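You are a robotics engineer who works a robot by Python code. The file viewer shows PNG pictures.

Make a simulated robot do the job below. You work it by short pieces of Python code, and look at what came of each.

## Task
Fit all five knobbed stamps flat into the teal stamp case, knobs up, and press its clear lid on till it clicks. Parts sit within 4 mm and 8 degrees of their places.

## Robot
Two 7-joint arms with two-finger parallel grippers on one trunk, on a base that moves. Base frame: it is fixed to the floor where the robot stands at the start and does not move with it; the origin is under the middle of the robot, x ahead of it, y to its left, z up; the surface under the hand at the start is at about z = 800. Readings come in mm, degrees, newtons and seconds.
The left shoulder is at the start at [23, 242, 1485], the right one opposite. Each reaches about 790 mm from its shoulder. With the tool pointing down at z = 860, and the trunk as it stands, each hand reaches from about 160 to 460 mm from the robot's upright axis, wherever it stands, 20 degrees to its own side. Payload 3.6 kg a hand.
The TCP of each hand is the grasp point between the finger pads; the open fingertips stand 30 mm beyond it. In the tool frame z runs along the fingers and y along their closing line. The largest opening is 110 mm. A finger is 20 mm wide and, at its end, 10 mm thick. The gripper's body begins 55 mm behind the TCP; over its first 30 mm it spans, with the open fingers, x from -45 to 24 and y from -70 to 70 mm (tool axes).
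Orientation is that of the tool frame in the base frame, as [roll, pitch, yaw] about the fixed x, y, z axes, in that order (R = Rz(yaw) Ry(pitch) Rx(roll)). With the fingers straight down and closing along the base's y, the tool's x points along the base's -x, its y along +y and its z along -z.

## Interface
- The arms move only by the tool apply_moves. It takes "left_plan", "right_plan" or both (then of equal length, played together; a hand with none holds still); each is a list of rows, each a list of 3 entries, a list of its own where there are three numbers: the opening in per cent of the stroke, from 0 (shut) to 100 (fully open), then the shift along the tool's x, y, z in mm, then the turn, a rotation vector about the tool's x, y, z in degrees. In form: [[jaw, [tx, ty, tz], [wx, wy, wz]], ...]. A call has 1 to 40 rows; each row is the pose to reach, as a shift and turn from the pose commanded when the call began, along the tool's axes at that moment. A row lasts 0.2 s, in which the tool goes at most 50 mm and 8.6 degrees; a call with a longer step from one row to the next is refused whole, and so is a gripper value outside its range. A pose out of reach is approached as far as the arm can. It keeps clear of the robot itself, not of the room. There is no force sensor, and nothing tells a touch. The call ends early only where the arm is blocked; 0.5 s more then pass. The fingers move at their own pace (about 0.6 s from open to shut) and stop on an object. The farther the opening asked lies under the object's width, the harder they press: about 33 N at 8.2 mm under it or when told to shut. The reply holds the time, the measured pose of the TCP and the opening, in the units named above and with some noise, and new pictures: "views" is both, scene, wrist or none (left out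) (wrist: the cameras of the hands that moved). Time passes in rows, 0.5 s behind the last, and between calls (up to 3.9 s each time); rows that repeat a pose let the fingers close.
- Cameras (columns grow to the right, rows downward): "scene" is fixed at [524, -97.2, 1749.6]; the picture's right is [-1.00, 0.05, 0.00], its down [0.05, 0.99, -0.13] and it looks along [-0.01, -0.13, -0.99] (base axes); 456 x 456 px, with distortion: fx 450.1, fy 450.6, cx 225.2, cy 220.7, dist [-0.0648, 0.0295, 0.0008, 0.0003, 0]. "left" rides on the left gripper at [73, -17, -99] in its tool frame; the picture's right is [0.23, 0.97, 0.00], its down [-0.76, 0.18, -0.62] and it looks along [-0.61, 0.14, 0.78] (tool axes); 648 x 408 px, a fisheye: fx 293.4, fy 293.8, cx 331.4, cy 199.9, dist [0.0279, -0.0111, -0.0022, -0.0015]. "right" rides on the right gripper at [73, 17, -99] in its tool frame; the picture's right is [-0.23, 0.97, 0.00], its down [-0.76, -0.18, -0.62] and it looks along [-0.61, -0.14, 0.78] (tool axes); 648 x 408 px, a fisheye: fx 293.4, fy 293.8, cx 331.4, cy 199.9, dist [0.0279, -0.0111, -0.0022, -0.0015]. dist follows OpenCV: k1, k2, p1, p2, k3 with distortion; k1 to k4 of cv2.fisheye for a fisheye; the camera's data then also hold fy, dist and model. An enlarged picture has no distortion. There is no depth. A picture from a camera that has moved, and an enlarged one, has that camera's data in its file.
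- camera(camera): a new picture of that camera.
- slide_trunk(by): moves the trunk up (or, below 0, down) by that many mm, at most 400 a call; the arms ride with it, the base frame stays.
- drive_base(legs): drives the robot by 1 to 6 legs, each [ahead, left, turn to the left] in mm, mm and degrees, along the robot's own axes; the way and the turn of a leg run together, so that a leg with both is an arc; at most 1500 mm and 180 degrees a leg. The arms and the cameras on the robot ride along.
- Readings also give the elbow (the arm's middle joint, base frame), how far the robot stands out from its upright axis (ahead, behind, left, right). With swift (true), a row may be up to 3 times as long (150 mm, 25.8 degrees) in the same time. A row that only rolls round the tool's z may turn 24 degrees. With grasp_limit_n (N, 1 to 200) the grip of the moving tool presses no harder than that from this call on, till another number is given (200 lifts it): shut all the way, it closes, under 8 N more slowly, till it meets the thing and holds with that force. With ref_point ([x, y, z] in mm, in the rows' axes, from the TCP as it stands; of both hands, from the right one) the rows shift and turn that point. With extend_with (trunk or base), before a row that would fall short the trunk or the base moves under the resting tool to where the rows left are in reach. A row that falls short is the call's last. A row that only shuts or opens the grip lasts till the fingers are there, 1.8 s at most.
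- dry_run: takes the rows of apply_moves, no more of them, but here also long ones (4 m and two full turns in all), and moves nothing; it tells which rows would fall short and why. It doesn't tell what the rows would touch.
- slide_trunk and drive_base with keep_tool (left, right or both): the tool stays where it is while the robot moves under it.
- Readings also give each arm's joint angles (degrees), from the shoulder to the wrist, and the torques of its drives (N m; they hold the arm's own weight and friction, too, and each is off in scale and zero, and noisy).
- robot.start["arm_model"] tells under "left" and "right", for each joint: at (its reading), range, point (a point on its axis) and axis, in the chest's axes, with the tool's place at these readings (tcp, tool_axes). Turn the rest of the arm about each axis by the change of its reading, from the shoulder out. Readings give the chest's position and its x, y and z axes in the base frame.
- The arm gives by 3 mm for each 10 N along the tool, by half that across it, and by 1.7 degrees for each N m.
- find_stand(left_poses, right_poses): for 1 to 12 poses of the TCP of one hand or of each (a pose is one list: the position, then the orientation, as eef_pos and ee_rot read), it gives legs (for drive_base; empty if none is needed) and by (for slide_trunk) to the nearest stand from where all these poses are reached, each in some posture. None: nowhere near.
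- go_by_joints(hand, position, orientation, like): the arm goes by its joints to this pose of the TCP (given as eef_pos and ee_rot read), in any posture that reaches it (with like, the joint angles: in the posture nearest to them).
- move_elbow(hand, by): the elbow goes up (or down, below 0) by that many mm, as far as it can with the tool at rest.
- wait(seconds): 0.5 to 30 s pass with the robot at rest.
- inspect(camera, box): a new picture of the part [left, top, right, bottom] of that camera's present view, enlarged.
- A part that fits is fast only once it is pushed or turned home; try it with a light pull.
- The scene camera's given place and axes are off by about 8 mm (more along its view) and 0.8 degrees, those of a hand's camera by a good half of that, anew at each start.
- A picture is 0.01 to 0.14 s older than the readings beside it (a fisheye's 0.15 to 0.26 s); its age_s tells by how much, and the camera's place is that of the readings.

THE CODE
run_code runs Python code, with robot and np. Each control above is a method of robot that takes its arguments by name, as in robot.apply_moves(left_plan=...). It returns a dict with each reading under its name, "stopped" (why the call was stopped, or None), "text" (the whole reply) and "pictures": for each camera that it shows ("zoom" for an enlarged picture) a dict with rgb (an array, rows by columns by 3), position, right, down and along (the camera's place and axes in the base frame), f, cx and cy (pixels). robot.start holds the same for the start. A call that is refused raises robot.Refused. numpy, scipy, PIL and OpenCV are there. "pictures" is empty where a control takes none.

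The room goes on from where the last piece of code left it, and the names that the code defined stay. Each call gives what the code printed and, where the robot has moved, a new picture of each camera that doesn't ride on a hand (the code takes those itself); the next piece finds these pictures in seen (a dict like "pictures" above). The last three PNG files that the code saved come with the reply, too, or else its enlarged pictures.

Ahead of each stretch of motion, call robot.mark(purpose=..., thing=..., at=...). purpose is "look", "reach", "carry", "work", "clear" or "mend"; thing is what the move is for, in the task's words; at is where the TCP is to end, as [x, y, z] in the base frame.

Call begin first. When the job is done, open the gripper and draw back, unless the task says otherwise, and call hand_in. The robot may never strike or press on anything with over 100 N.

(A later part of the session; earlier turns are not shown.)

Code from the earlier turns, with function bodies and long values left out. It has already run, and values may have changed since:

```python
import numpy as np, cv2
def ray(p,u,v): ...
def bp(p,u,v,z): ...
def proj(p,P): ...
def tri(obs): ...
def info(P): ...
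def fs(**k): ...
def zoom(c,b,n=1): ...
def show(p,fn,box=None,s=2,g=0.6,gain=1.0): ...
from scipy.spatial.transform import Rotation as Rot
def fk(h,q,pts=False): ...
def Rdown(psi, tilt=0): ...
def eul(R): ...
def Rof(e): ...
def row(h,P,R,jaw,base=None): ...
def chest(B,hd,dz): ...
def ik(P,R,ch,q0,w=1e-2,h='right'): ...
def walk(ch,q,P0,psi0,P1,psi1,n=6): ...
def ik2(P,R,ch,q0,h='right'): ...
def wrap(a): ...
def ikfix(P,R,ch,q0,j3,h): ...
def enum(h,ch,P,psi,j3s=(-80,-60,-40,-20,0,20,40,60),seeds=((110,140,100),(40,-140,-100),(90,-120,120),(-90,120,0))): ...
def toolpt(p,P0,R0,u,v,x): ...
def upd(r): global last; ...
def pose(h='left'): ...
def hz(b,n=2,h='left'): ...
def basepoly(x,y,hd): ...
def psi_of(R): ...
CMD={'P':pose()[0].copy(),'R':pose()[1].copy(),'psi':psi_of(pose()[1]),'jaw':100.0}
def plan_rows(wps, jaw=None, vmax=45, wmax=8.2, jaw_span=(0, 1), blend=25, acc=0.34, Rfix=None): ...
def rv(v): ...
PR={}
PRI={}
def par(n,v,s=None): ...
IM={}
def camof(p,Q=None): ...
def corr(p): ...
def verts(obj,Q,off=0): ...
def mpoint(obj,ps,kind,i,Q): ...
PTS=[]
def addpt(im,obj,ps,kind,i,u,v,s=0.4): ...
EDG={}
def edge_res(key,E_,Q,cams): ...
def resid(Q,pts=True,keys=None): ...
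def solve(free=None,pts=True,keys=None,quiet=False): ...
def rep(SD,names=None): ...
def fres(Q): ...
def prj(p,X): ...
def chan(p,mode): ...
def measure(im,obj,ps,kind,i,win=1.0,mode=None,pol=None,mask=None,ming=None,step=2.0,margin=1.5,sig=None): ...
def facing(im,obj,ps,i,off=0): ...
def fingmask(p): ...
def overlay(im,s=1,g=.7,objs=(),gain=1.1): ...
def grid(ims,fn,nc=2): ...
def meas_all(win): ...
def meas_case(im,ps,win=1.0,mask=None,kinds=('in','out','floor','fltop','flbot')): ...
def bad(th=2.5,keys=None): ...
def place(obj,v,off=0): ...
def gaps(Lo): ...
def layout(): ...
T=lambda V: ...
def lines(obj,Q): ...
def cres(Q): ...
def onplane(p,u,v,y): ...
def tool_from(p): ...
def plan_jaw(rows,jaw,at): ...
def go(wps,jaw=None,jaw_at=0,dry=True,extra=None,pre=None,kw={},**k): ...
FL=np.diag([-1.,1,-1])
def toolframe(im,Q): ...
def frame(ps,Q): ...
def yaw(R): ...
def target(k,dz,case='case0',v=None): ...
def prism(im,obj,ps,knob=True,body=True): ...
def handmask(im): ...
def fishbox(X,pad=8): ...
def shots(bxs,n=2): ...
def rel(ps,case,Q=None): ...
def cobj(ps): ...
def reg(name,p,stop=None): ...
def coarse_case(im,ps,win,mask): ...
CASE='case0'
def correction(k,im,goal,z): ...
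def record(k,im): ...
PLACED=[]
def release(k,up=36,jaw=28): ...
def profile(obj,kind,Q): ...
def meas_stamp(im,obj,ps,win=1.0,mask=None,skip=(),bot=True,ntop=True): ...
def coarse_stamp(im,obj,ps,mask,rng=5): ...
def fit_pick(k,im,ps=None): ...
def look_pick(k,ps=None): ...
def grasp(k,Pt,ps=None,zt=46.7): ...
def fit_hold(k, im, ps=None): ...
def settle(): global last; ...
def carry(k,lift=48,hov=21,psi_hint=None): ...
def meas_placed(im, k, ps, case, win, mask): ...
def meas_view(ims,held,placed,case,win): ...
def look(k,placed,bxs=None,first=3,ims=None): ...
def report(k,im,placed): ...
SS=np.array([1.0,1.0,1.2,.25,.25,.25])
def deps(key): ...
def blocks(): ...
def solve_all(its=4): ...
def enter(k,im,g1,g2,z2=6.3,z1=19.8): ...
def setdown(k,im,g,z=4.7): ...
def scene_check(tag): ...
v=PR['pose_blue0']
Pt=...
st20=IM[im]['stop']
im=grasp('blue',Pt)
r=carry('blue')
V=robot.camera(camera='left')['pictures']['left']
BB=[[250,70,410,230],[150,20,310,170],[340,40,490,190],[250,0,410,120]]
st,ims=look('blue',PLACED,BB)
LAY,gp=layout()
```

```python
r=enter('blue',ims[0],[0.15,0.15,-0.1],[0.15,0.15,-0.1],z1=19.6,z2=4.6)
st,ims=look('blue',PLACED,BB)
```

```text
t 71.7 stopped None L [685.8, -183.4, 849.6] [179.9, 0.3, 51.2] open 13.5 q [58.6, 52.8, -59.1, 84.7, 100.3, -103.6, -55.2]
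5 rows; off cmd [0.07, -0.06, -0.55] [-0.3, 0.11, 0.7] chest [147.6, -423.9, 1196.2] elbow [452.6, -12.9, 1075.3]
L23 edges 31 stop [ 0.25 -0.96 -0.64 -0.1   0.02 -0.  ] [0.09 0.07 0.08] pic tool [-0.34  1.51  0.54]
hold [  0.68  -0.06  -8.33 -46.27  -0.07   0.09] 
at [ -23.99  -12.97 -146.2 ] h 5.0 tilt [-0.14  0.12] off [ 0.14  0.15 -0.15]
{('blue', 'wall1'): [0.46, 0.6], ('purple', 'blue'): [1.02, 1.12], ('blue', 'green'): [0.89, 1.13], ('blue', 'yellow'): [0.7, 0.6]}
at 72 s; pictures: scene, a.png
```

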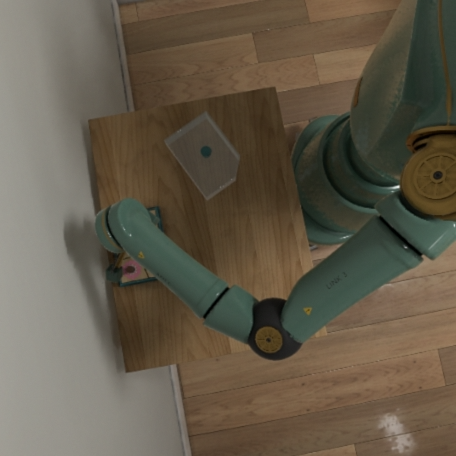

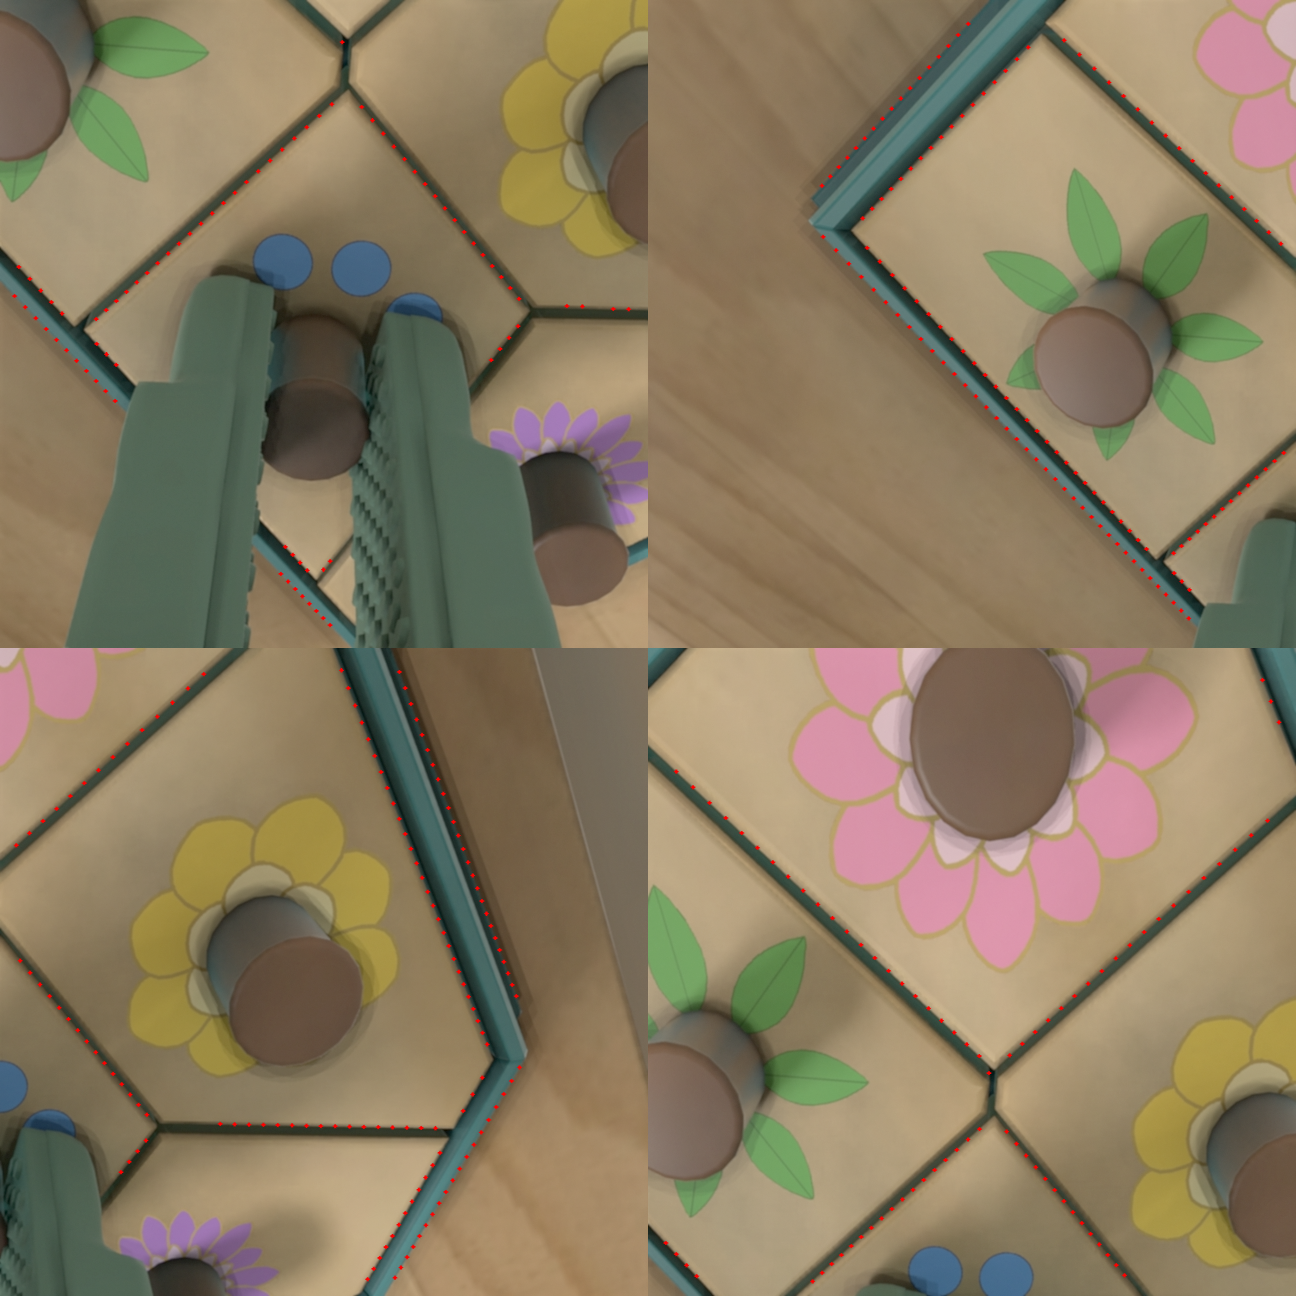

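```python
record('blue',ims[0])
reg('SL',zoom('scene',[156,106,252,204],4))
show(IM['SL'],'a.png',s=3,g=.9,gain=1.4)
grid([show(IM['Llid'],None,(100,180,648,560),2,g=1,gain=1.1),show(IM['Rlid'],None,(20,100,600,590),2,g=1,gain=1.3)],'b.png',1)
```

```text
at 72 s; pictures: a.png, b.png
```

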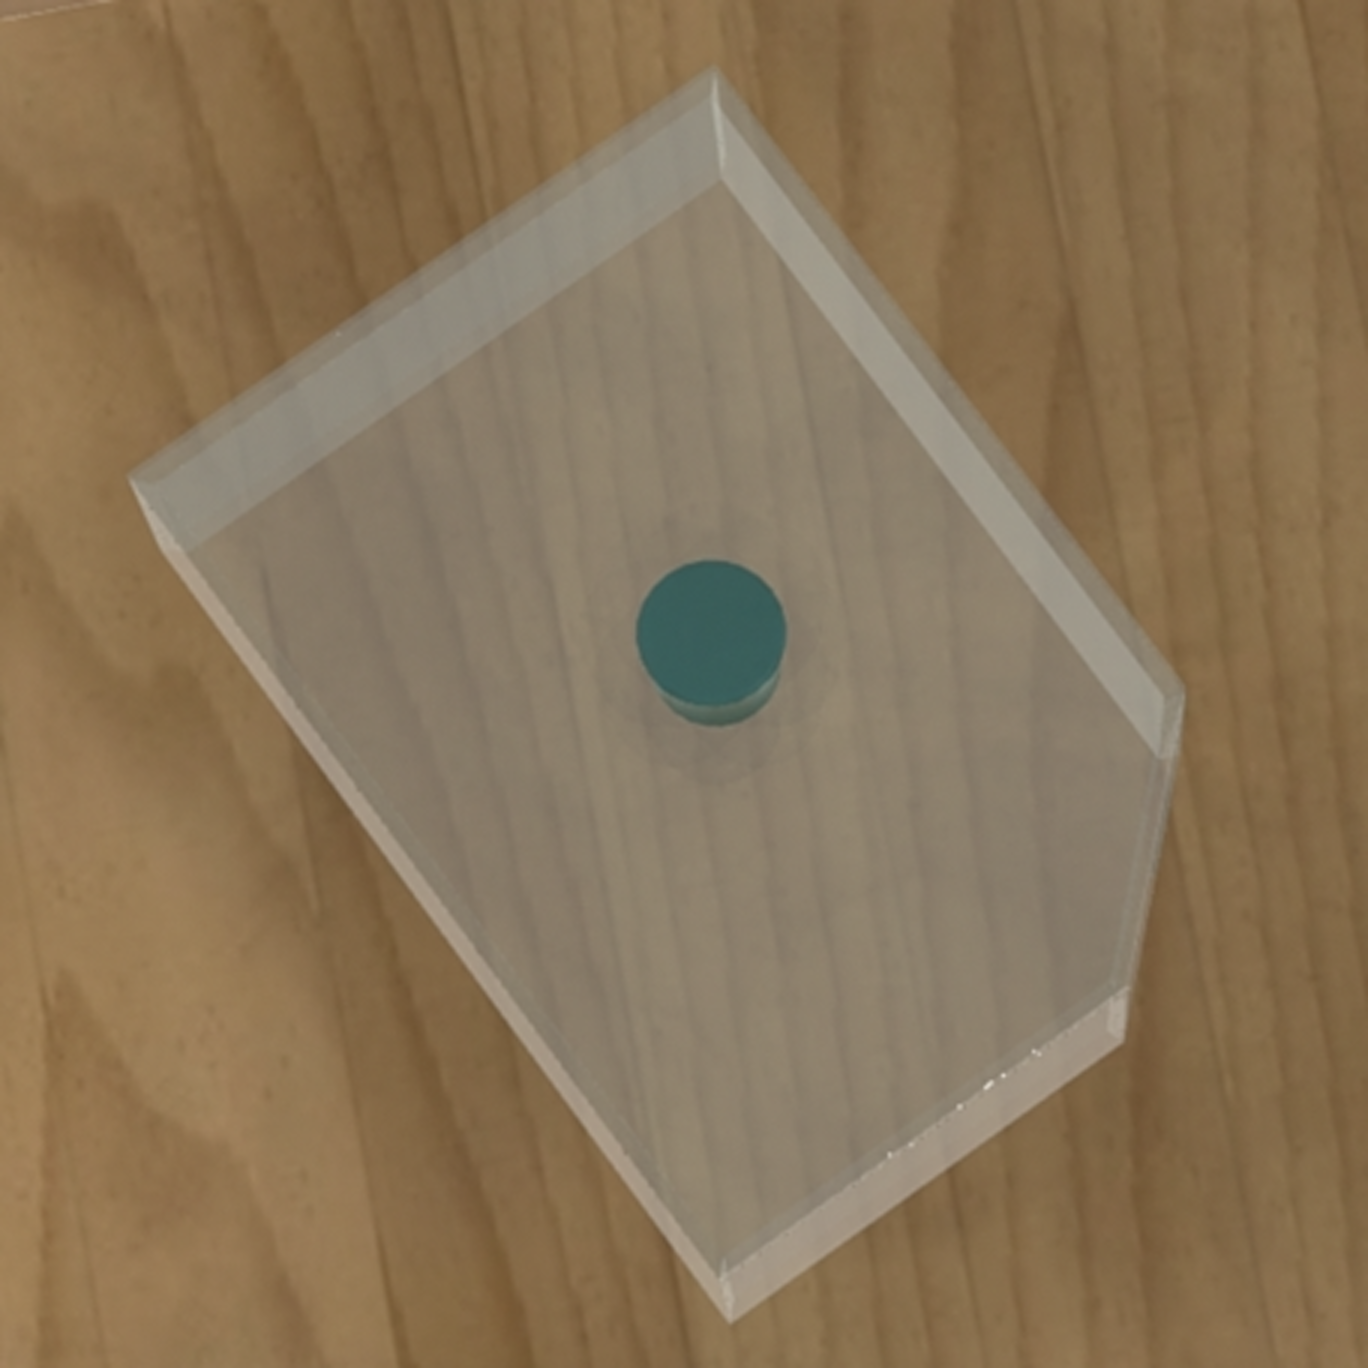

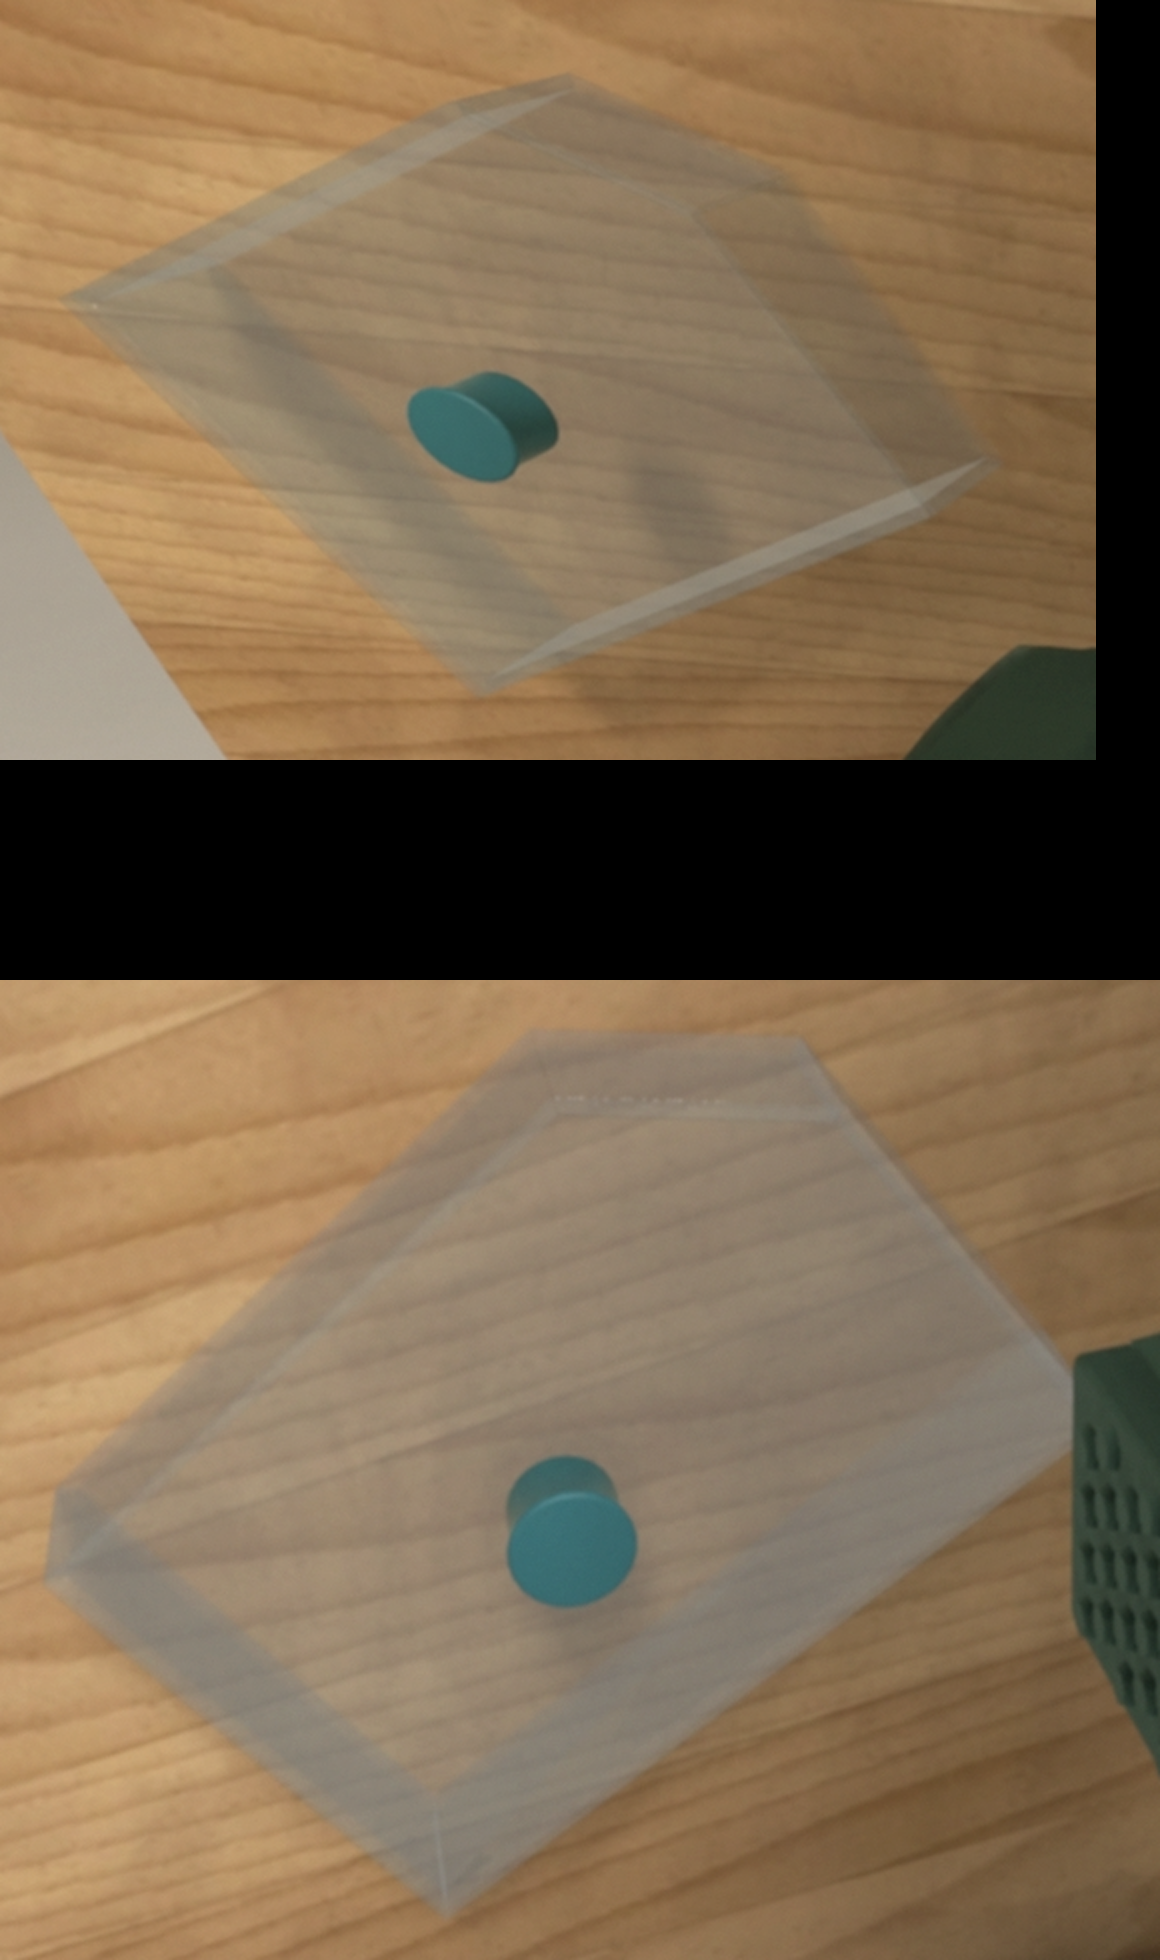

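```python
par('lidp',[7.3,4.8,36,0,0,56],[2,2,6,4,4,8]); par('pose_lid0',[486,-320,-147],[20,20,10]); par('pose_lid1',[555,-352,-147],[20,20,10])
_lines=lines
def lines(obj,Q): return _lines('case' if obj=='lid' else obj,Q)
_mp=mpoint
def mpoint(obj,ps,kind,i,Q):
    if obj!='lid': return _mp(obj,ps,kind,i,Q)
    lo,li,lh,kx,ky,kz=Q['lidp']; R,t=frame(ps,Q)
    x={'top':lambda:[*verts('case',Q,lo)[i],lh-.3],'bot':lambda:[*verts('case',Q,lo)[i],0],'ibot':lambda:[*verts('case',Q,li)[i],0],'knob':lambda:[kx,ky,kz]}[kind]()
    return R@np.array(x)+t
_deps=deps
def deps(key):
    d=_deps(key)
    return d|{'lidp','cdim'} if key[1]=='lid' else d
_pf=profile
def profile(obj,kind,Q):
    if obj!='lid': return _pf(obj,kind,Q)
    lo,li,lh=Q['lidp'][:3]; return {'top':[(lo,lh-.5),(lo-.5,lh)],'bot':[(lo,0)],'ibot':[(li,0)]}[kind]
n0=len(PTS)
for kd,i,u,v in [('top',3,714,66),('top',4,1186,691),('top',0,1131,989),('top',1,724,1270),('top',2,129,478),('bot',0,1124,1042),('bot',1,731,1323),('bot',2,164,551),('ibot',3,722,180),('ibot',4,1159,759),('knob',0,711.5,633)]: addpt('SL','lid','lid1',kd,i,(u+.5)/3-.5,(v+.5)/3-.5,.25 if kd=='knob' else .6)
for kd,i,u,v in [('top',3,60,298),('top',2,481,697),('top',1,929,517),('top',4,452,103),('bot',4,570,74),('bot',0,785,176),('bot',1,1000,463),('knob',0,463,434)]: addpt('Llid','lid','lid0',kd,i,100+u/2,180+v/2,.4 if kd=='knob' else .9)
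for kd,i,u,v in [('top',3,45,1582),('top',2,446,1916),('bot',3,57,1492),('bot',4,532,1031),('bot',0,801,1038),('knob',0,572,1549)]: addpt('Rlid','lid','lid0',kd,i,20+u/2,100+(v-980)/2,.4 if kd=='knob' else .9)
for kd,i,u,v in [('top',3,1147,485),('top',4,1295,687),('top',2,960,610),('bot',1,1143,883),('bot',0,1270,798),('knob',0,1146.5,666)]: addpt('Zlid','lid','lid0',kd,i,u-912,v-456,.4 if kd=='knob' else .9)
SD=solve_all(6); rep(SD,['lidp','pose_lid0','pose_lid1','z0','cdim','cprof'])
for p_,r_ in list(zip(PTS,resid(PR,True,[])))[n0:]:
    if np.abs(r_).max()>1.5: print(p_,r_*p_[-1])
X=mpoint('lid','lid1','knob',0,PR); print('knob',X,'cap dia',50/IM['SL']['f']*prj(IM['SL'],X)[1])
V=verts('case',PR); M=cv2.moments(V.astype(np.float32)); print('centroid',M['m10']/M['m00'],M['m01']/M['m00'])
```

```text
it 2 chi2 236.8 n 1344
lidp [ 7.17  4.34 38.35  0.04  0.25 54.57] +- [0.15 0.38 0.68 0.25 0.33 0.67]
pose_lid0 [ 486.18 -326.1  -147.5 ] +- [0.53 0.54 0.19]
pose_lid1 [ 555.99 -355.09 -146.07] +- [0.49 0.51 0.16]
z0 [798.82] +- [0.32]
cdim [ 95.67 139.69  29.91  28.  ] +- [0.18 0.25 0.1  0.09]
cprof [ 4.88 18.8   4.    7.75  1.52  4.47] +- [0.14 0.27 0.08 0.05 0.26 0.32]
('SL', 'lid', 'lid1', 'top', 1, 241.0, 423.0, 0.6) [-0.38  1.26]
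knob [ 556.09 -355.32  853.39] cap dia [22.41]
centroid -1.2245627877642002 1.9571114861387524
at 72 s; pictures: none, as the robot has not moved
```

```python
r=release('blue',up=42,jaw=26)
X=mpoint('lid','lid1','knob',0,PR)
robot.mark(purpose='reach',thing='clear lid',at=[float(X[0]),float(X[1]),869.])
r=go([([X[0],X[1],902],-140)],jaw=48)
settle()
V=robot.camera(camera='left')['pictures']['left']; show(V,'a.png',s=2,g=.8);
cp=scene_check('S24')
```

```text
t 73.9 stopped None L [686.6, -183.2, 891.3] [179.9, 0.2, 51.1] open 28.6 q [62.8, 54.9, -59.2, 88.2, 106.2, -109.7, -50.7]
5 rows; off cmd [0.87, 0.14, -0.85] [-0.22, 0.05, 0.6] chest [147.6, -423.8, 1196.1] elbow [454.5, -6.4, 1090.3]
t 75.7 stopped None L [556.4, -353.9, 903.7] [-180.0, 0.0, 40.4] open 52.6 q [68.2, 41.3, -72.5, 113.2, 108.4, -117.8, -17.4]
7 rows; off cmd [0.31, 1.42, 1.7] [0.0, 0.0, 0.4] chest [147.6, -423.9, 1196.1] elbow [493.5, -71.4, 1074.1]
case moved [ 0.    0.09 -0.  ] {'green': [-0.75, 0.19, -0.04], 'purple': [-0.35, -0.09, 0.07], 'pink': [-0.08, 0.57, -0.03], 'yellow': [-0.21, 0.26, -0.18], 'blue': [-0.17, 0.12, -0.28]}
at 76 s; pictures: scene, a.png, b.png
```

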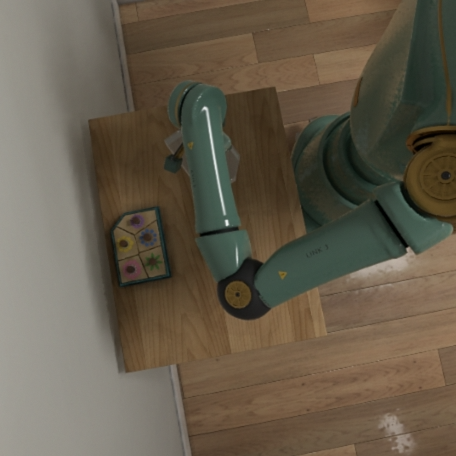

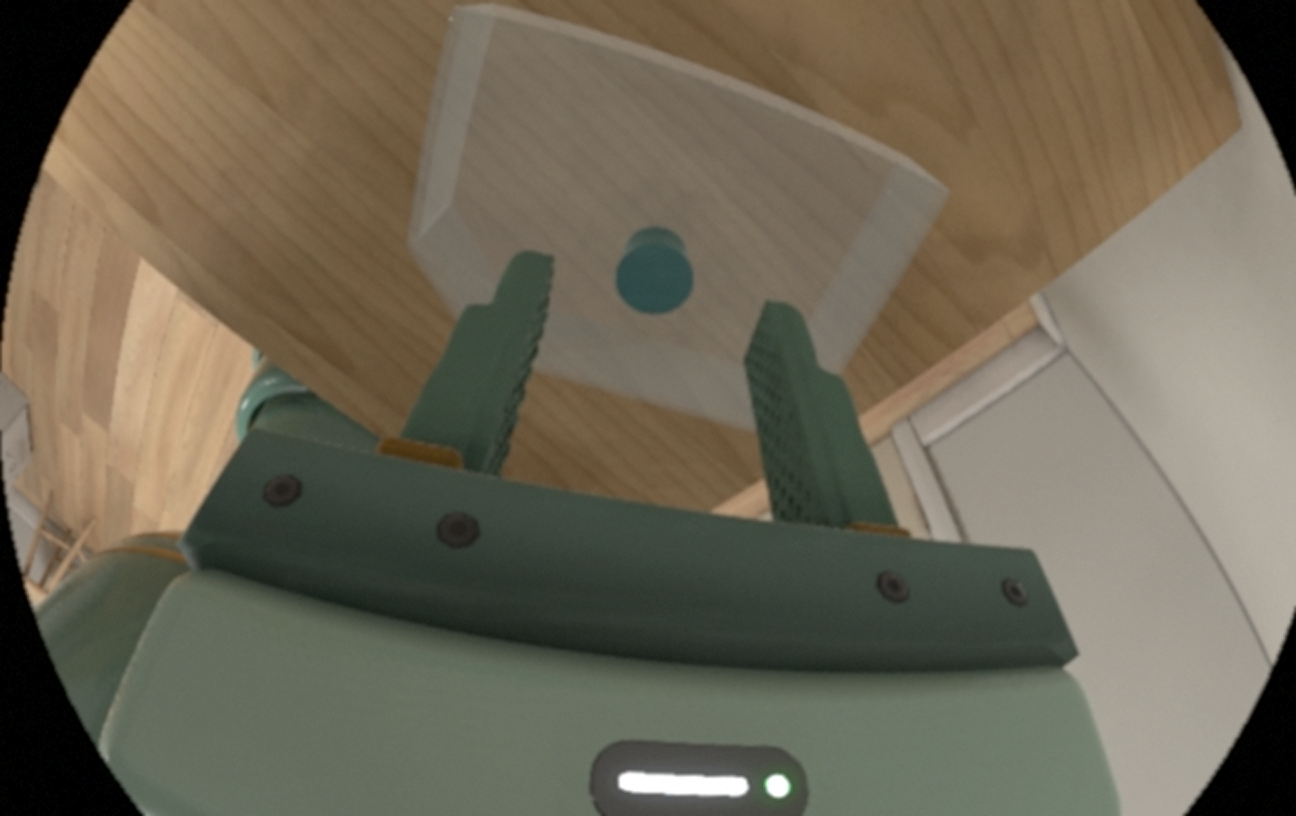

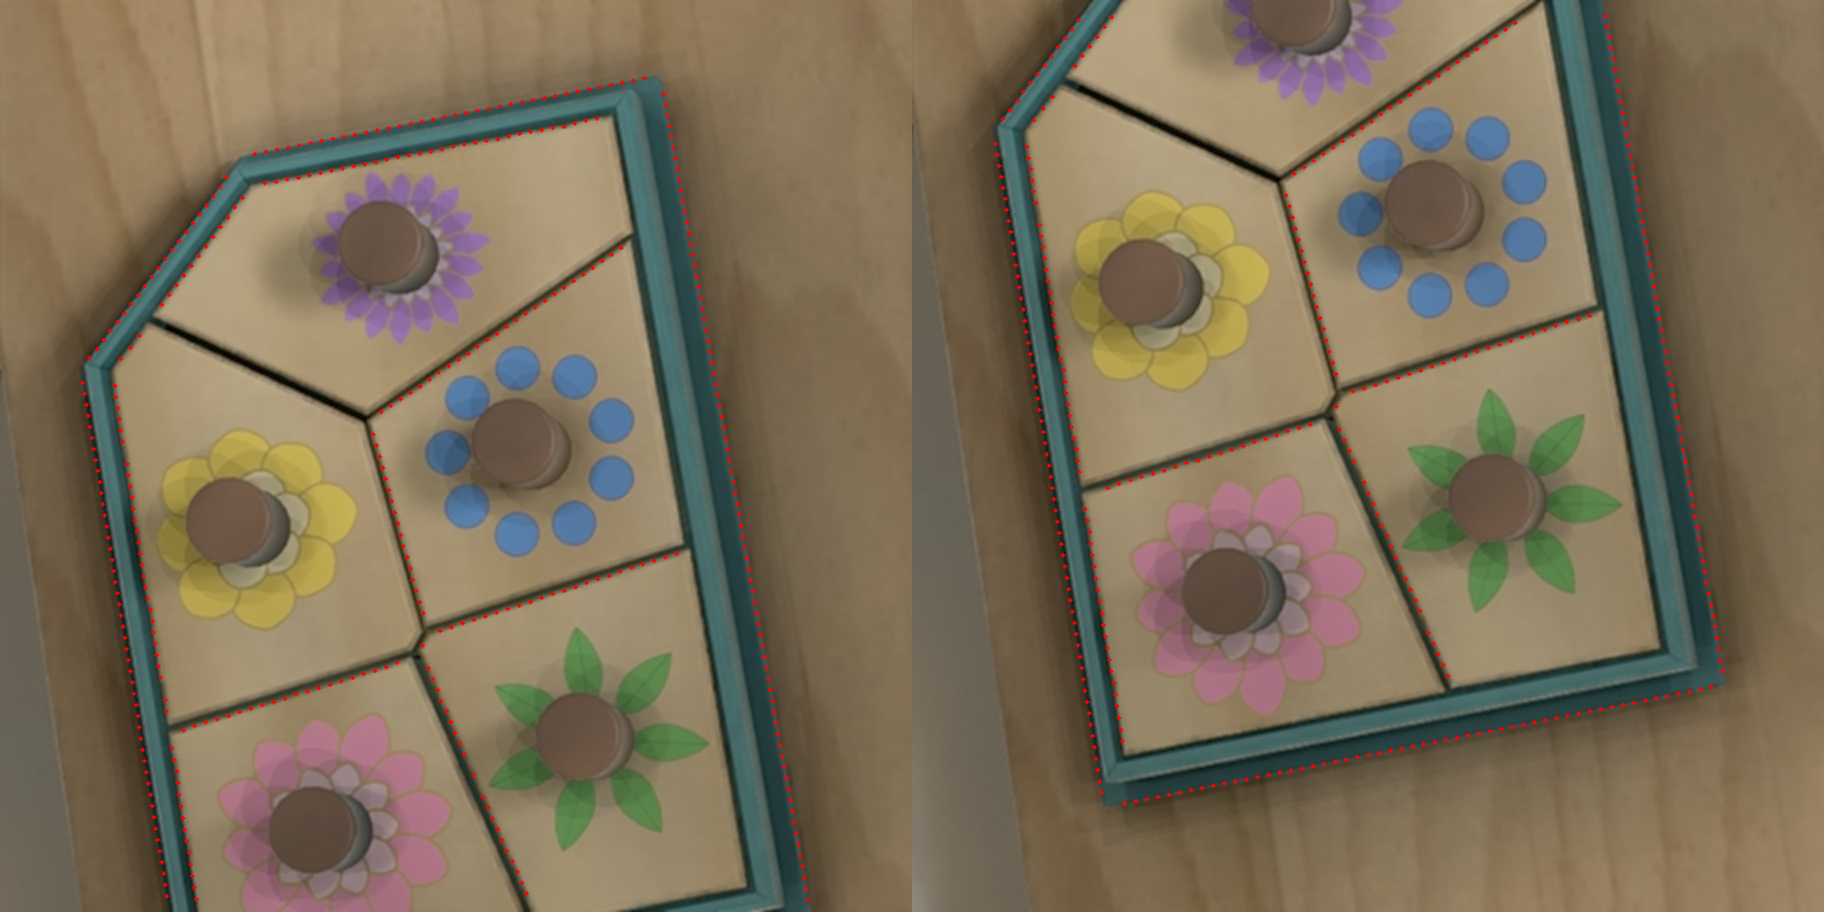

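```python
def chan(p,mode):
    if mode not in p.setdefault('_c',{}):
        a=np.asarray(p['rgb'],np.float32)
        p['_c'][mode]={'lum':lambda:a.mean(2),'teal':lambda:(a[...,1]+a[...,2])/2-a[...,0],'red':lambda:a[...,0],'haze':lambda:a[...,2]-.5*a[...,0]}[mode]()
    return p['_c'][mode]
def meas_lid(im,ps,win,mask=None,ibot=True):
    for i in range(5):
        for kd in ('top','bot','ibot'): EDG.pop((im,'lid',ps,kd,i),None)
        fc=facing(im,'lid',ps,i,PR['lidp'][0])
        if fc<0: measure(im,'lid',ps,'top',i,win,'haze',-1,mask,ming=.8,step=3,sig=.15)
        else: measure(im,'lid',ps,'bot',i,win,'haze',-1,mask,ming=.8,step=3,sig=.15)
        if ibot and fc<-.15: measure(im,'lid',ps,'ibot',i,win,'haze',1,mask,ming=.6,step=3,sig=.15)
def lobj(ps):
    lo,li,lh=PR['lidp'][:3]; return [('lid',ps,lo,0,(0,0,255)),('lid',ps,lo,lh,(255,255,0)),('lid',ps,li,0,(0,255,0))]
st,ims=shots([[195,0,345,150],[335,30,485,190],[195,80,345,220],[270,90,420,230]],3)
for w in (2.5,1.2,.7):
    for im in ims: meas_lid(im,'lid1',w,handmask(im))
    keys=[q for q in EDG if q[0] in ims]; solve(['stop_'+st],False,keys)
meas_lid('SL','lid1',1.0)
SD=solve_all(); rep(SD,['lidp','pose_lid1','stop_'+st]); bad()
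grid([overlay(i,g=.9,gain=1.3) for i in ims],'a.png')
Rt,Pt=toolframe(ims[0],PR); print('knob - tool',mpoint('lid','lid1','knob',0,PR)-Pt, 'tool - cmd',Pt-CMD['P'])
```

```text
it 4 chi2 61.5 n 38
it 3 chi2 97.0 n 42
it 0 chi2 96.8 n 42
it 3 chi2 331.5 n 1434
lidp [ 7.38  4.44 39.56  0.17  0.24 54.65] +- [0.07 0.11 0.32 0.22 0.3  0.66]
pose_lid1 [ 556.   -355.1  -146.21] +- [0.41 0.43 0.11]
stop_L24 [ 1.43  0.3   0.21  0.04 -0.06  0.07] +- [0.49 0.47 0.39 0.13 0.14 0.11]
('S24a', 'green', 'greenin', 'top', 4) [-0.38 -0.1 ]
('S24b', 'green', 'greenin', 'top', 4) [-0.46 -0.25]
knob - tool [ -0.65  -1.04 -49.5 ] tool - cmd [0.55 0.96 0.93]
at 76 s; pictures: a.png
```

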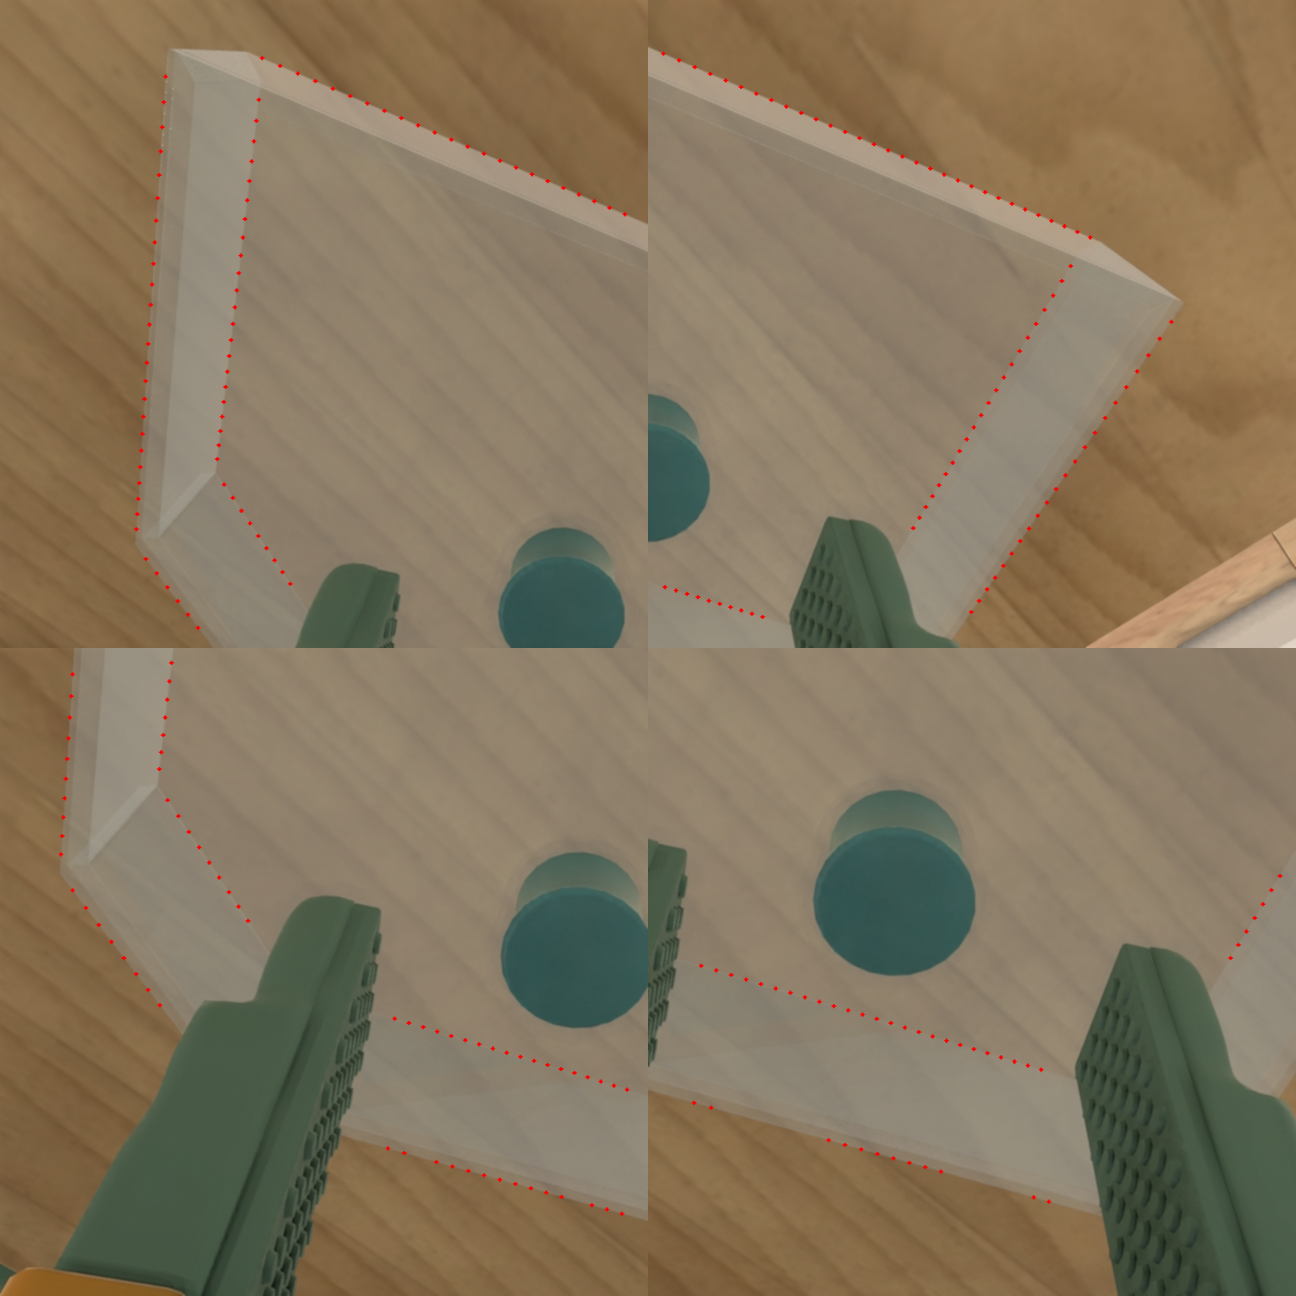

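```python
for q in [q for q in EDG if q[0].startswith('S24')]: EDG.pop(q)
X=mpoint('lid','lid1','knob',0,PR); T_=CMD['P']+np.r_[X[:2],PR['z0'][0]+71.2]-Pt
r=go([(T_+[0,0,14],CMD['psi']),(T_,CMD['psi'])],vmax=20,blend=10,extra=[0])
V=robot.camera(camera='left')['pictures']['left']; show(V,'b.png',s=2,g=.8);
BL=[[165,0,325,160],[345,30,515,200],[175,90,325,230],[255,90,415,250]]
st,ims=shots(BL,3)
par('pose_lid2',PR['pose_lid1'],[1,1,2]); PRI['stop_'+st]=(np.zeros(6),SS*[2,2,1,1,1,1])
for w in (3,1.2,.7):
    for im in ims: meas_lid(im,'lid2',w,handmask(im),ibot=w<2)
    keys=[q for q in EDG if q[0] in ims]; SD=solve(['stop_'+st,'pose_lid2'],False,keys)
bad(2,keys)
Rt,Pt=toolframe(ims[0],PR); A=Rt@FL; R,t=frame('lid2',PR); x=A.T@(t-Pt); Rl=A.T@R; th=yaw(Rl); w=Rot.from_matrix(Rl@rv([0,0,-th])).as_rotvec(degrees=True)
par('hold_lid',[x[0],x[1],th,x[2],w[0],w[1]],[.6,.6,.5,.5,.7,.7]); print(PR['hold_lid'],PR['stop_'+st])
grid([overlay(i,g=.9,gain=1.3) for i in ims],'a.png')
```

```text
t 78.2 stopped None L [555.5, -356.3, 868.5] [-180.0, 0.1, 40.4] open 21.2 q [63.4, 40.3, -72.5, 110.6, 101.7, -114.1, -21.4]
5 rows; off cmd [0.06, 0.06, -0.55] [-0.06, 0.08, 0.4] chest [147.5, -423.9, 1196.2] elbow [482.9, -77.5, 1053.8]
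it 3 chi2 1.0 n 25
it 1 chi2 1.4 n 41
it 0 chi2 1.4 n 41
[ -0.68   0.08  -5.92 -70.1    0.01   0.07] [ 0.25  0.38  0.6  -0.02 -0.1  -0.01]
at 78 s; pictures: scene, b.png, a.png
```

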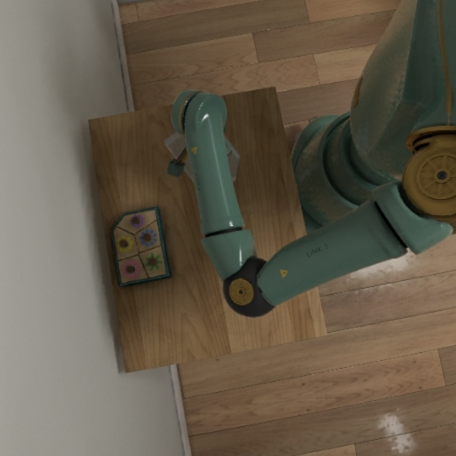

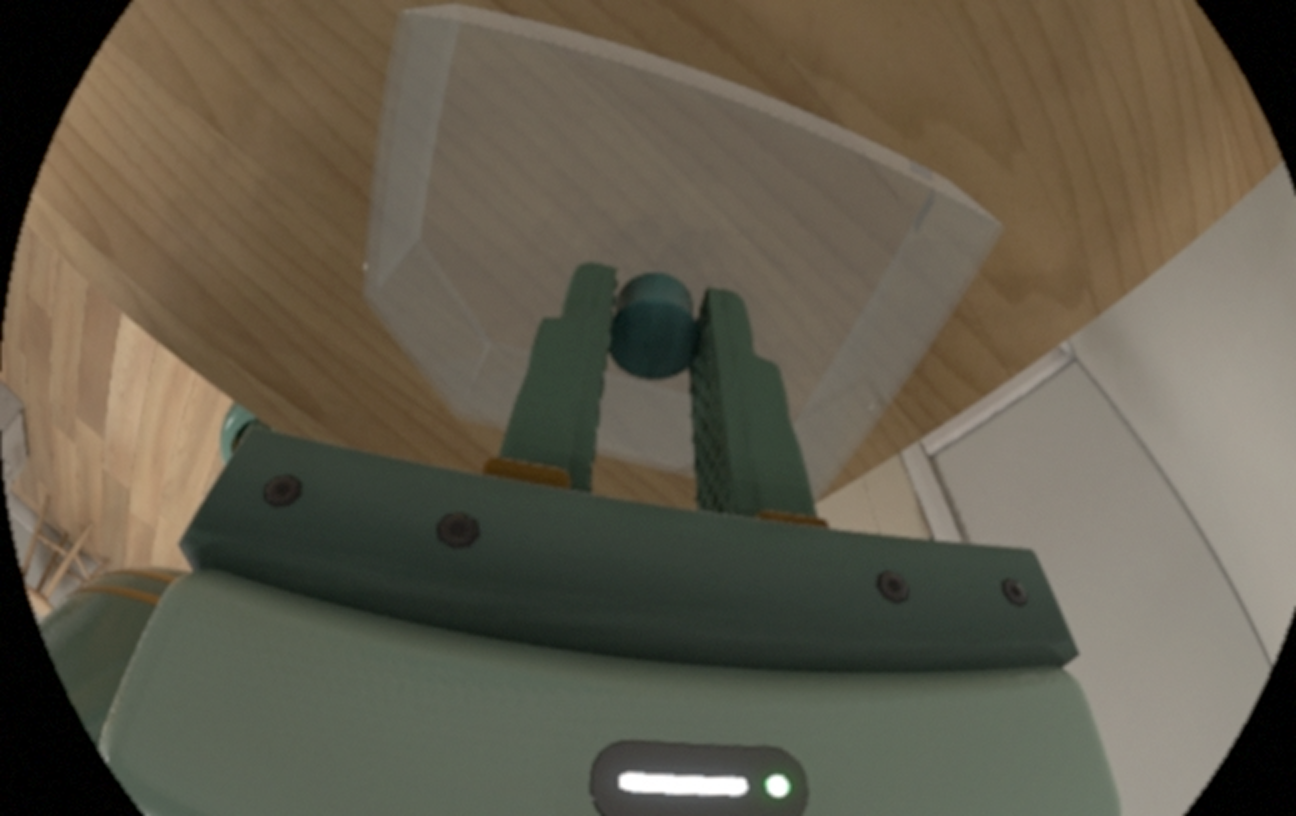

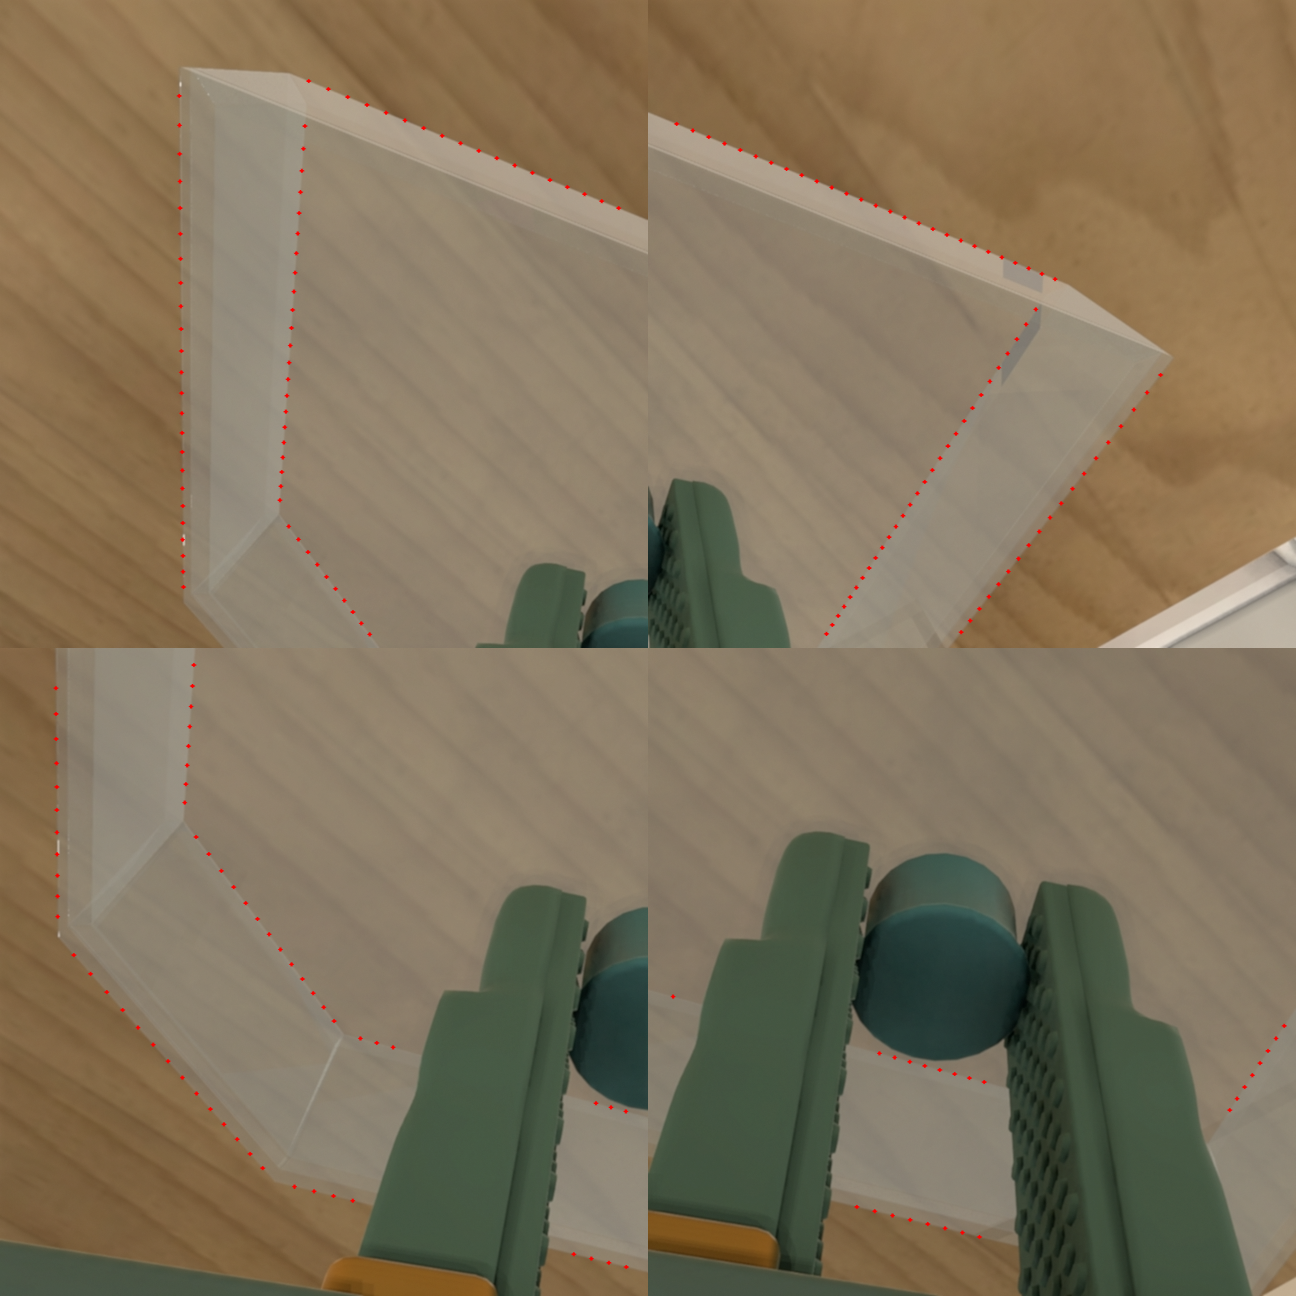

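```python
LAY['lid']=np.zeros(3)
P1,ps1=target('lid',25,CASE); P0=CMD['P'].copy(); print(P1,ps1)
P1[:2]-=[0.3,0.6]
robot.mark(purpose='carry',thing='clear lid',at=[float(x) for x in target('lid',5,CASE)[0]])
r=go([(P0+[0,0,56],CMD['psi']),([P1[0],P1[1],P0[2]+56],ps1),(P1,ps1)],vmax=34,wmax=7.8,blend=18)
settle()
V=robot.camera(camera='left')['pictures']['left']; show(V,'b.png',s=2,g=.8);
st,ims=shots(BL,3)
grid([overlay(i,g=.9,gain=1.3,objs=lobj('H:lid:'+i)+[('case',CASE,2.5,18.8,(255,0,255))]) for i in ims],'a.png')
```

```text
[ 707.32 -166.86  893.88] 14.712771506235072
t 84.1 stopped None L [707.4, -166.3, 895.1] [180.0, -0.2, -165.2] open 21.1 q [77.3, 56.6, -78.8, 81.9, 110.1, -98.9, 84.9]
24 rows; off cmd [0.38, 1.16, 1.22] [-0.05, 0.19, 0.09] chest [147.7, -423.8, 1196.1] elbow [469.4, -3.9, 1129.0]
at 85 s; pictures: scene, b.png, a.png
```

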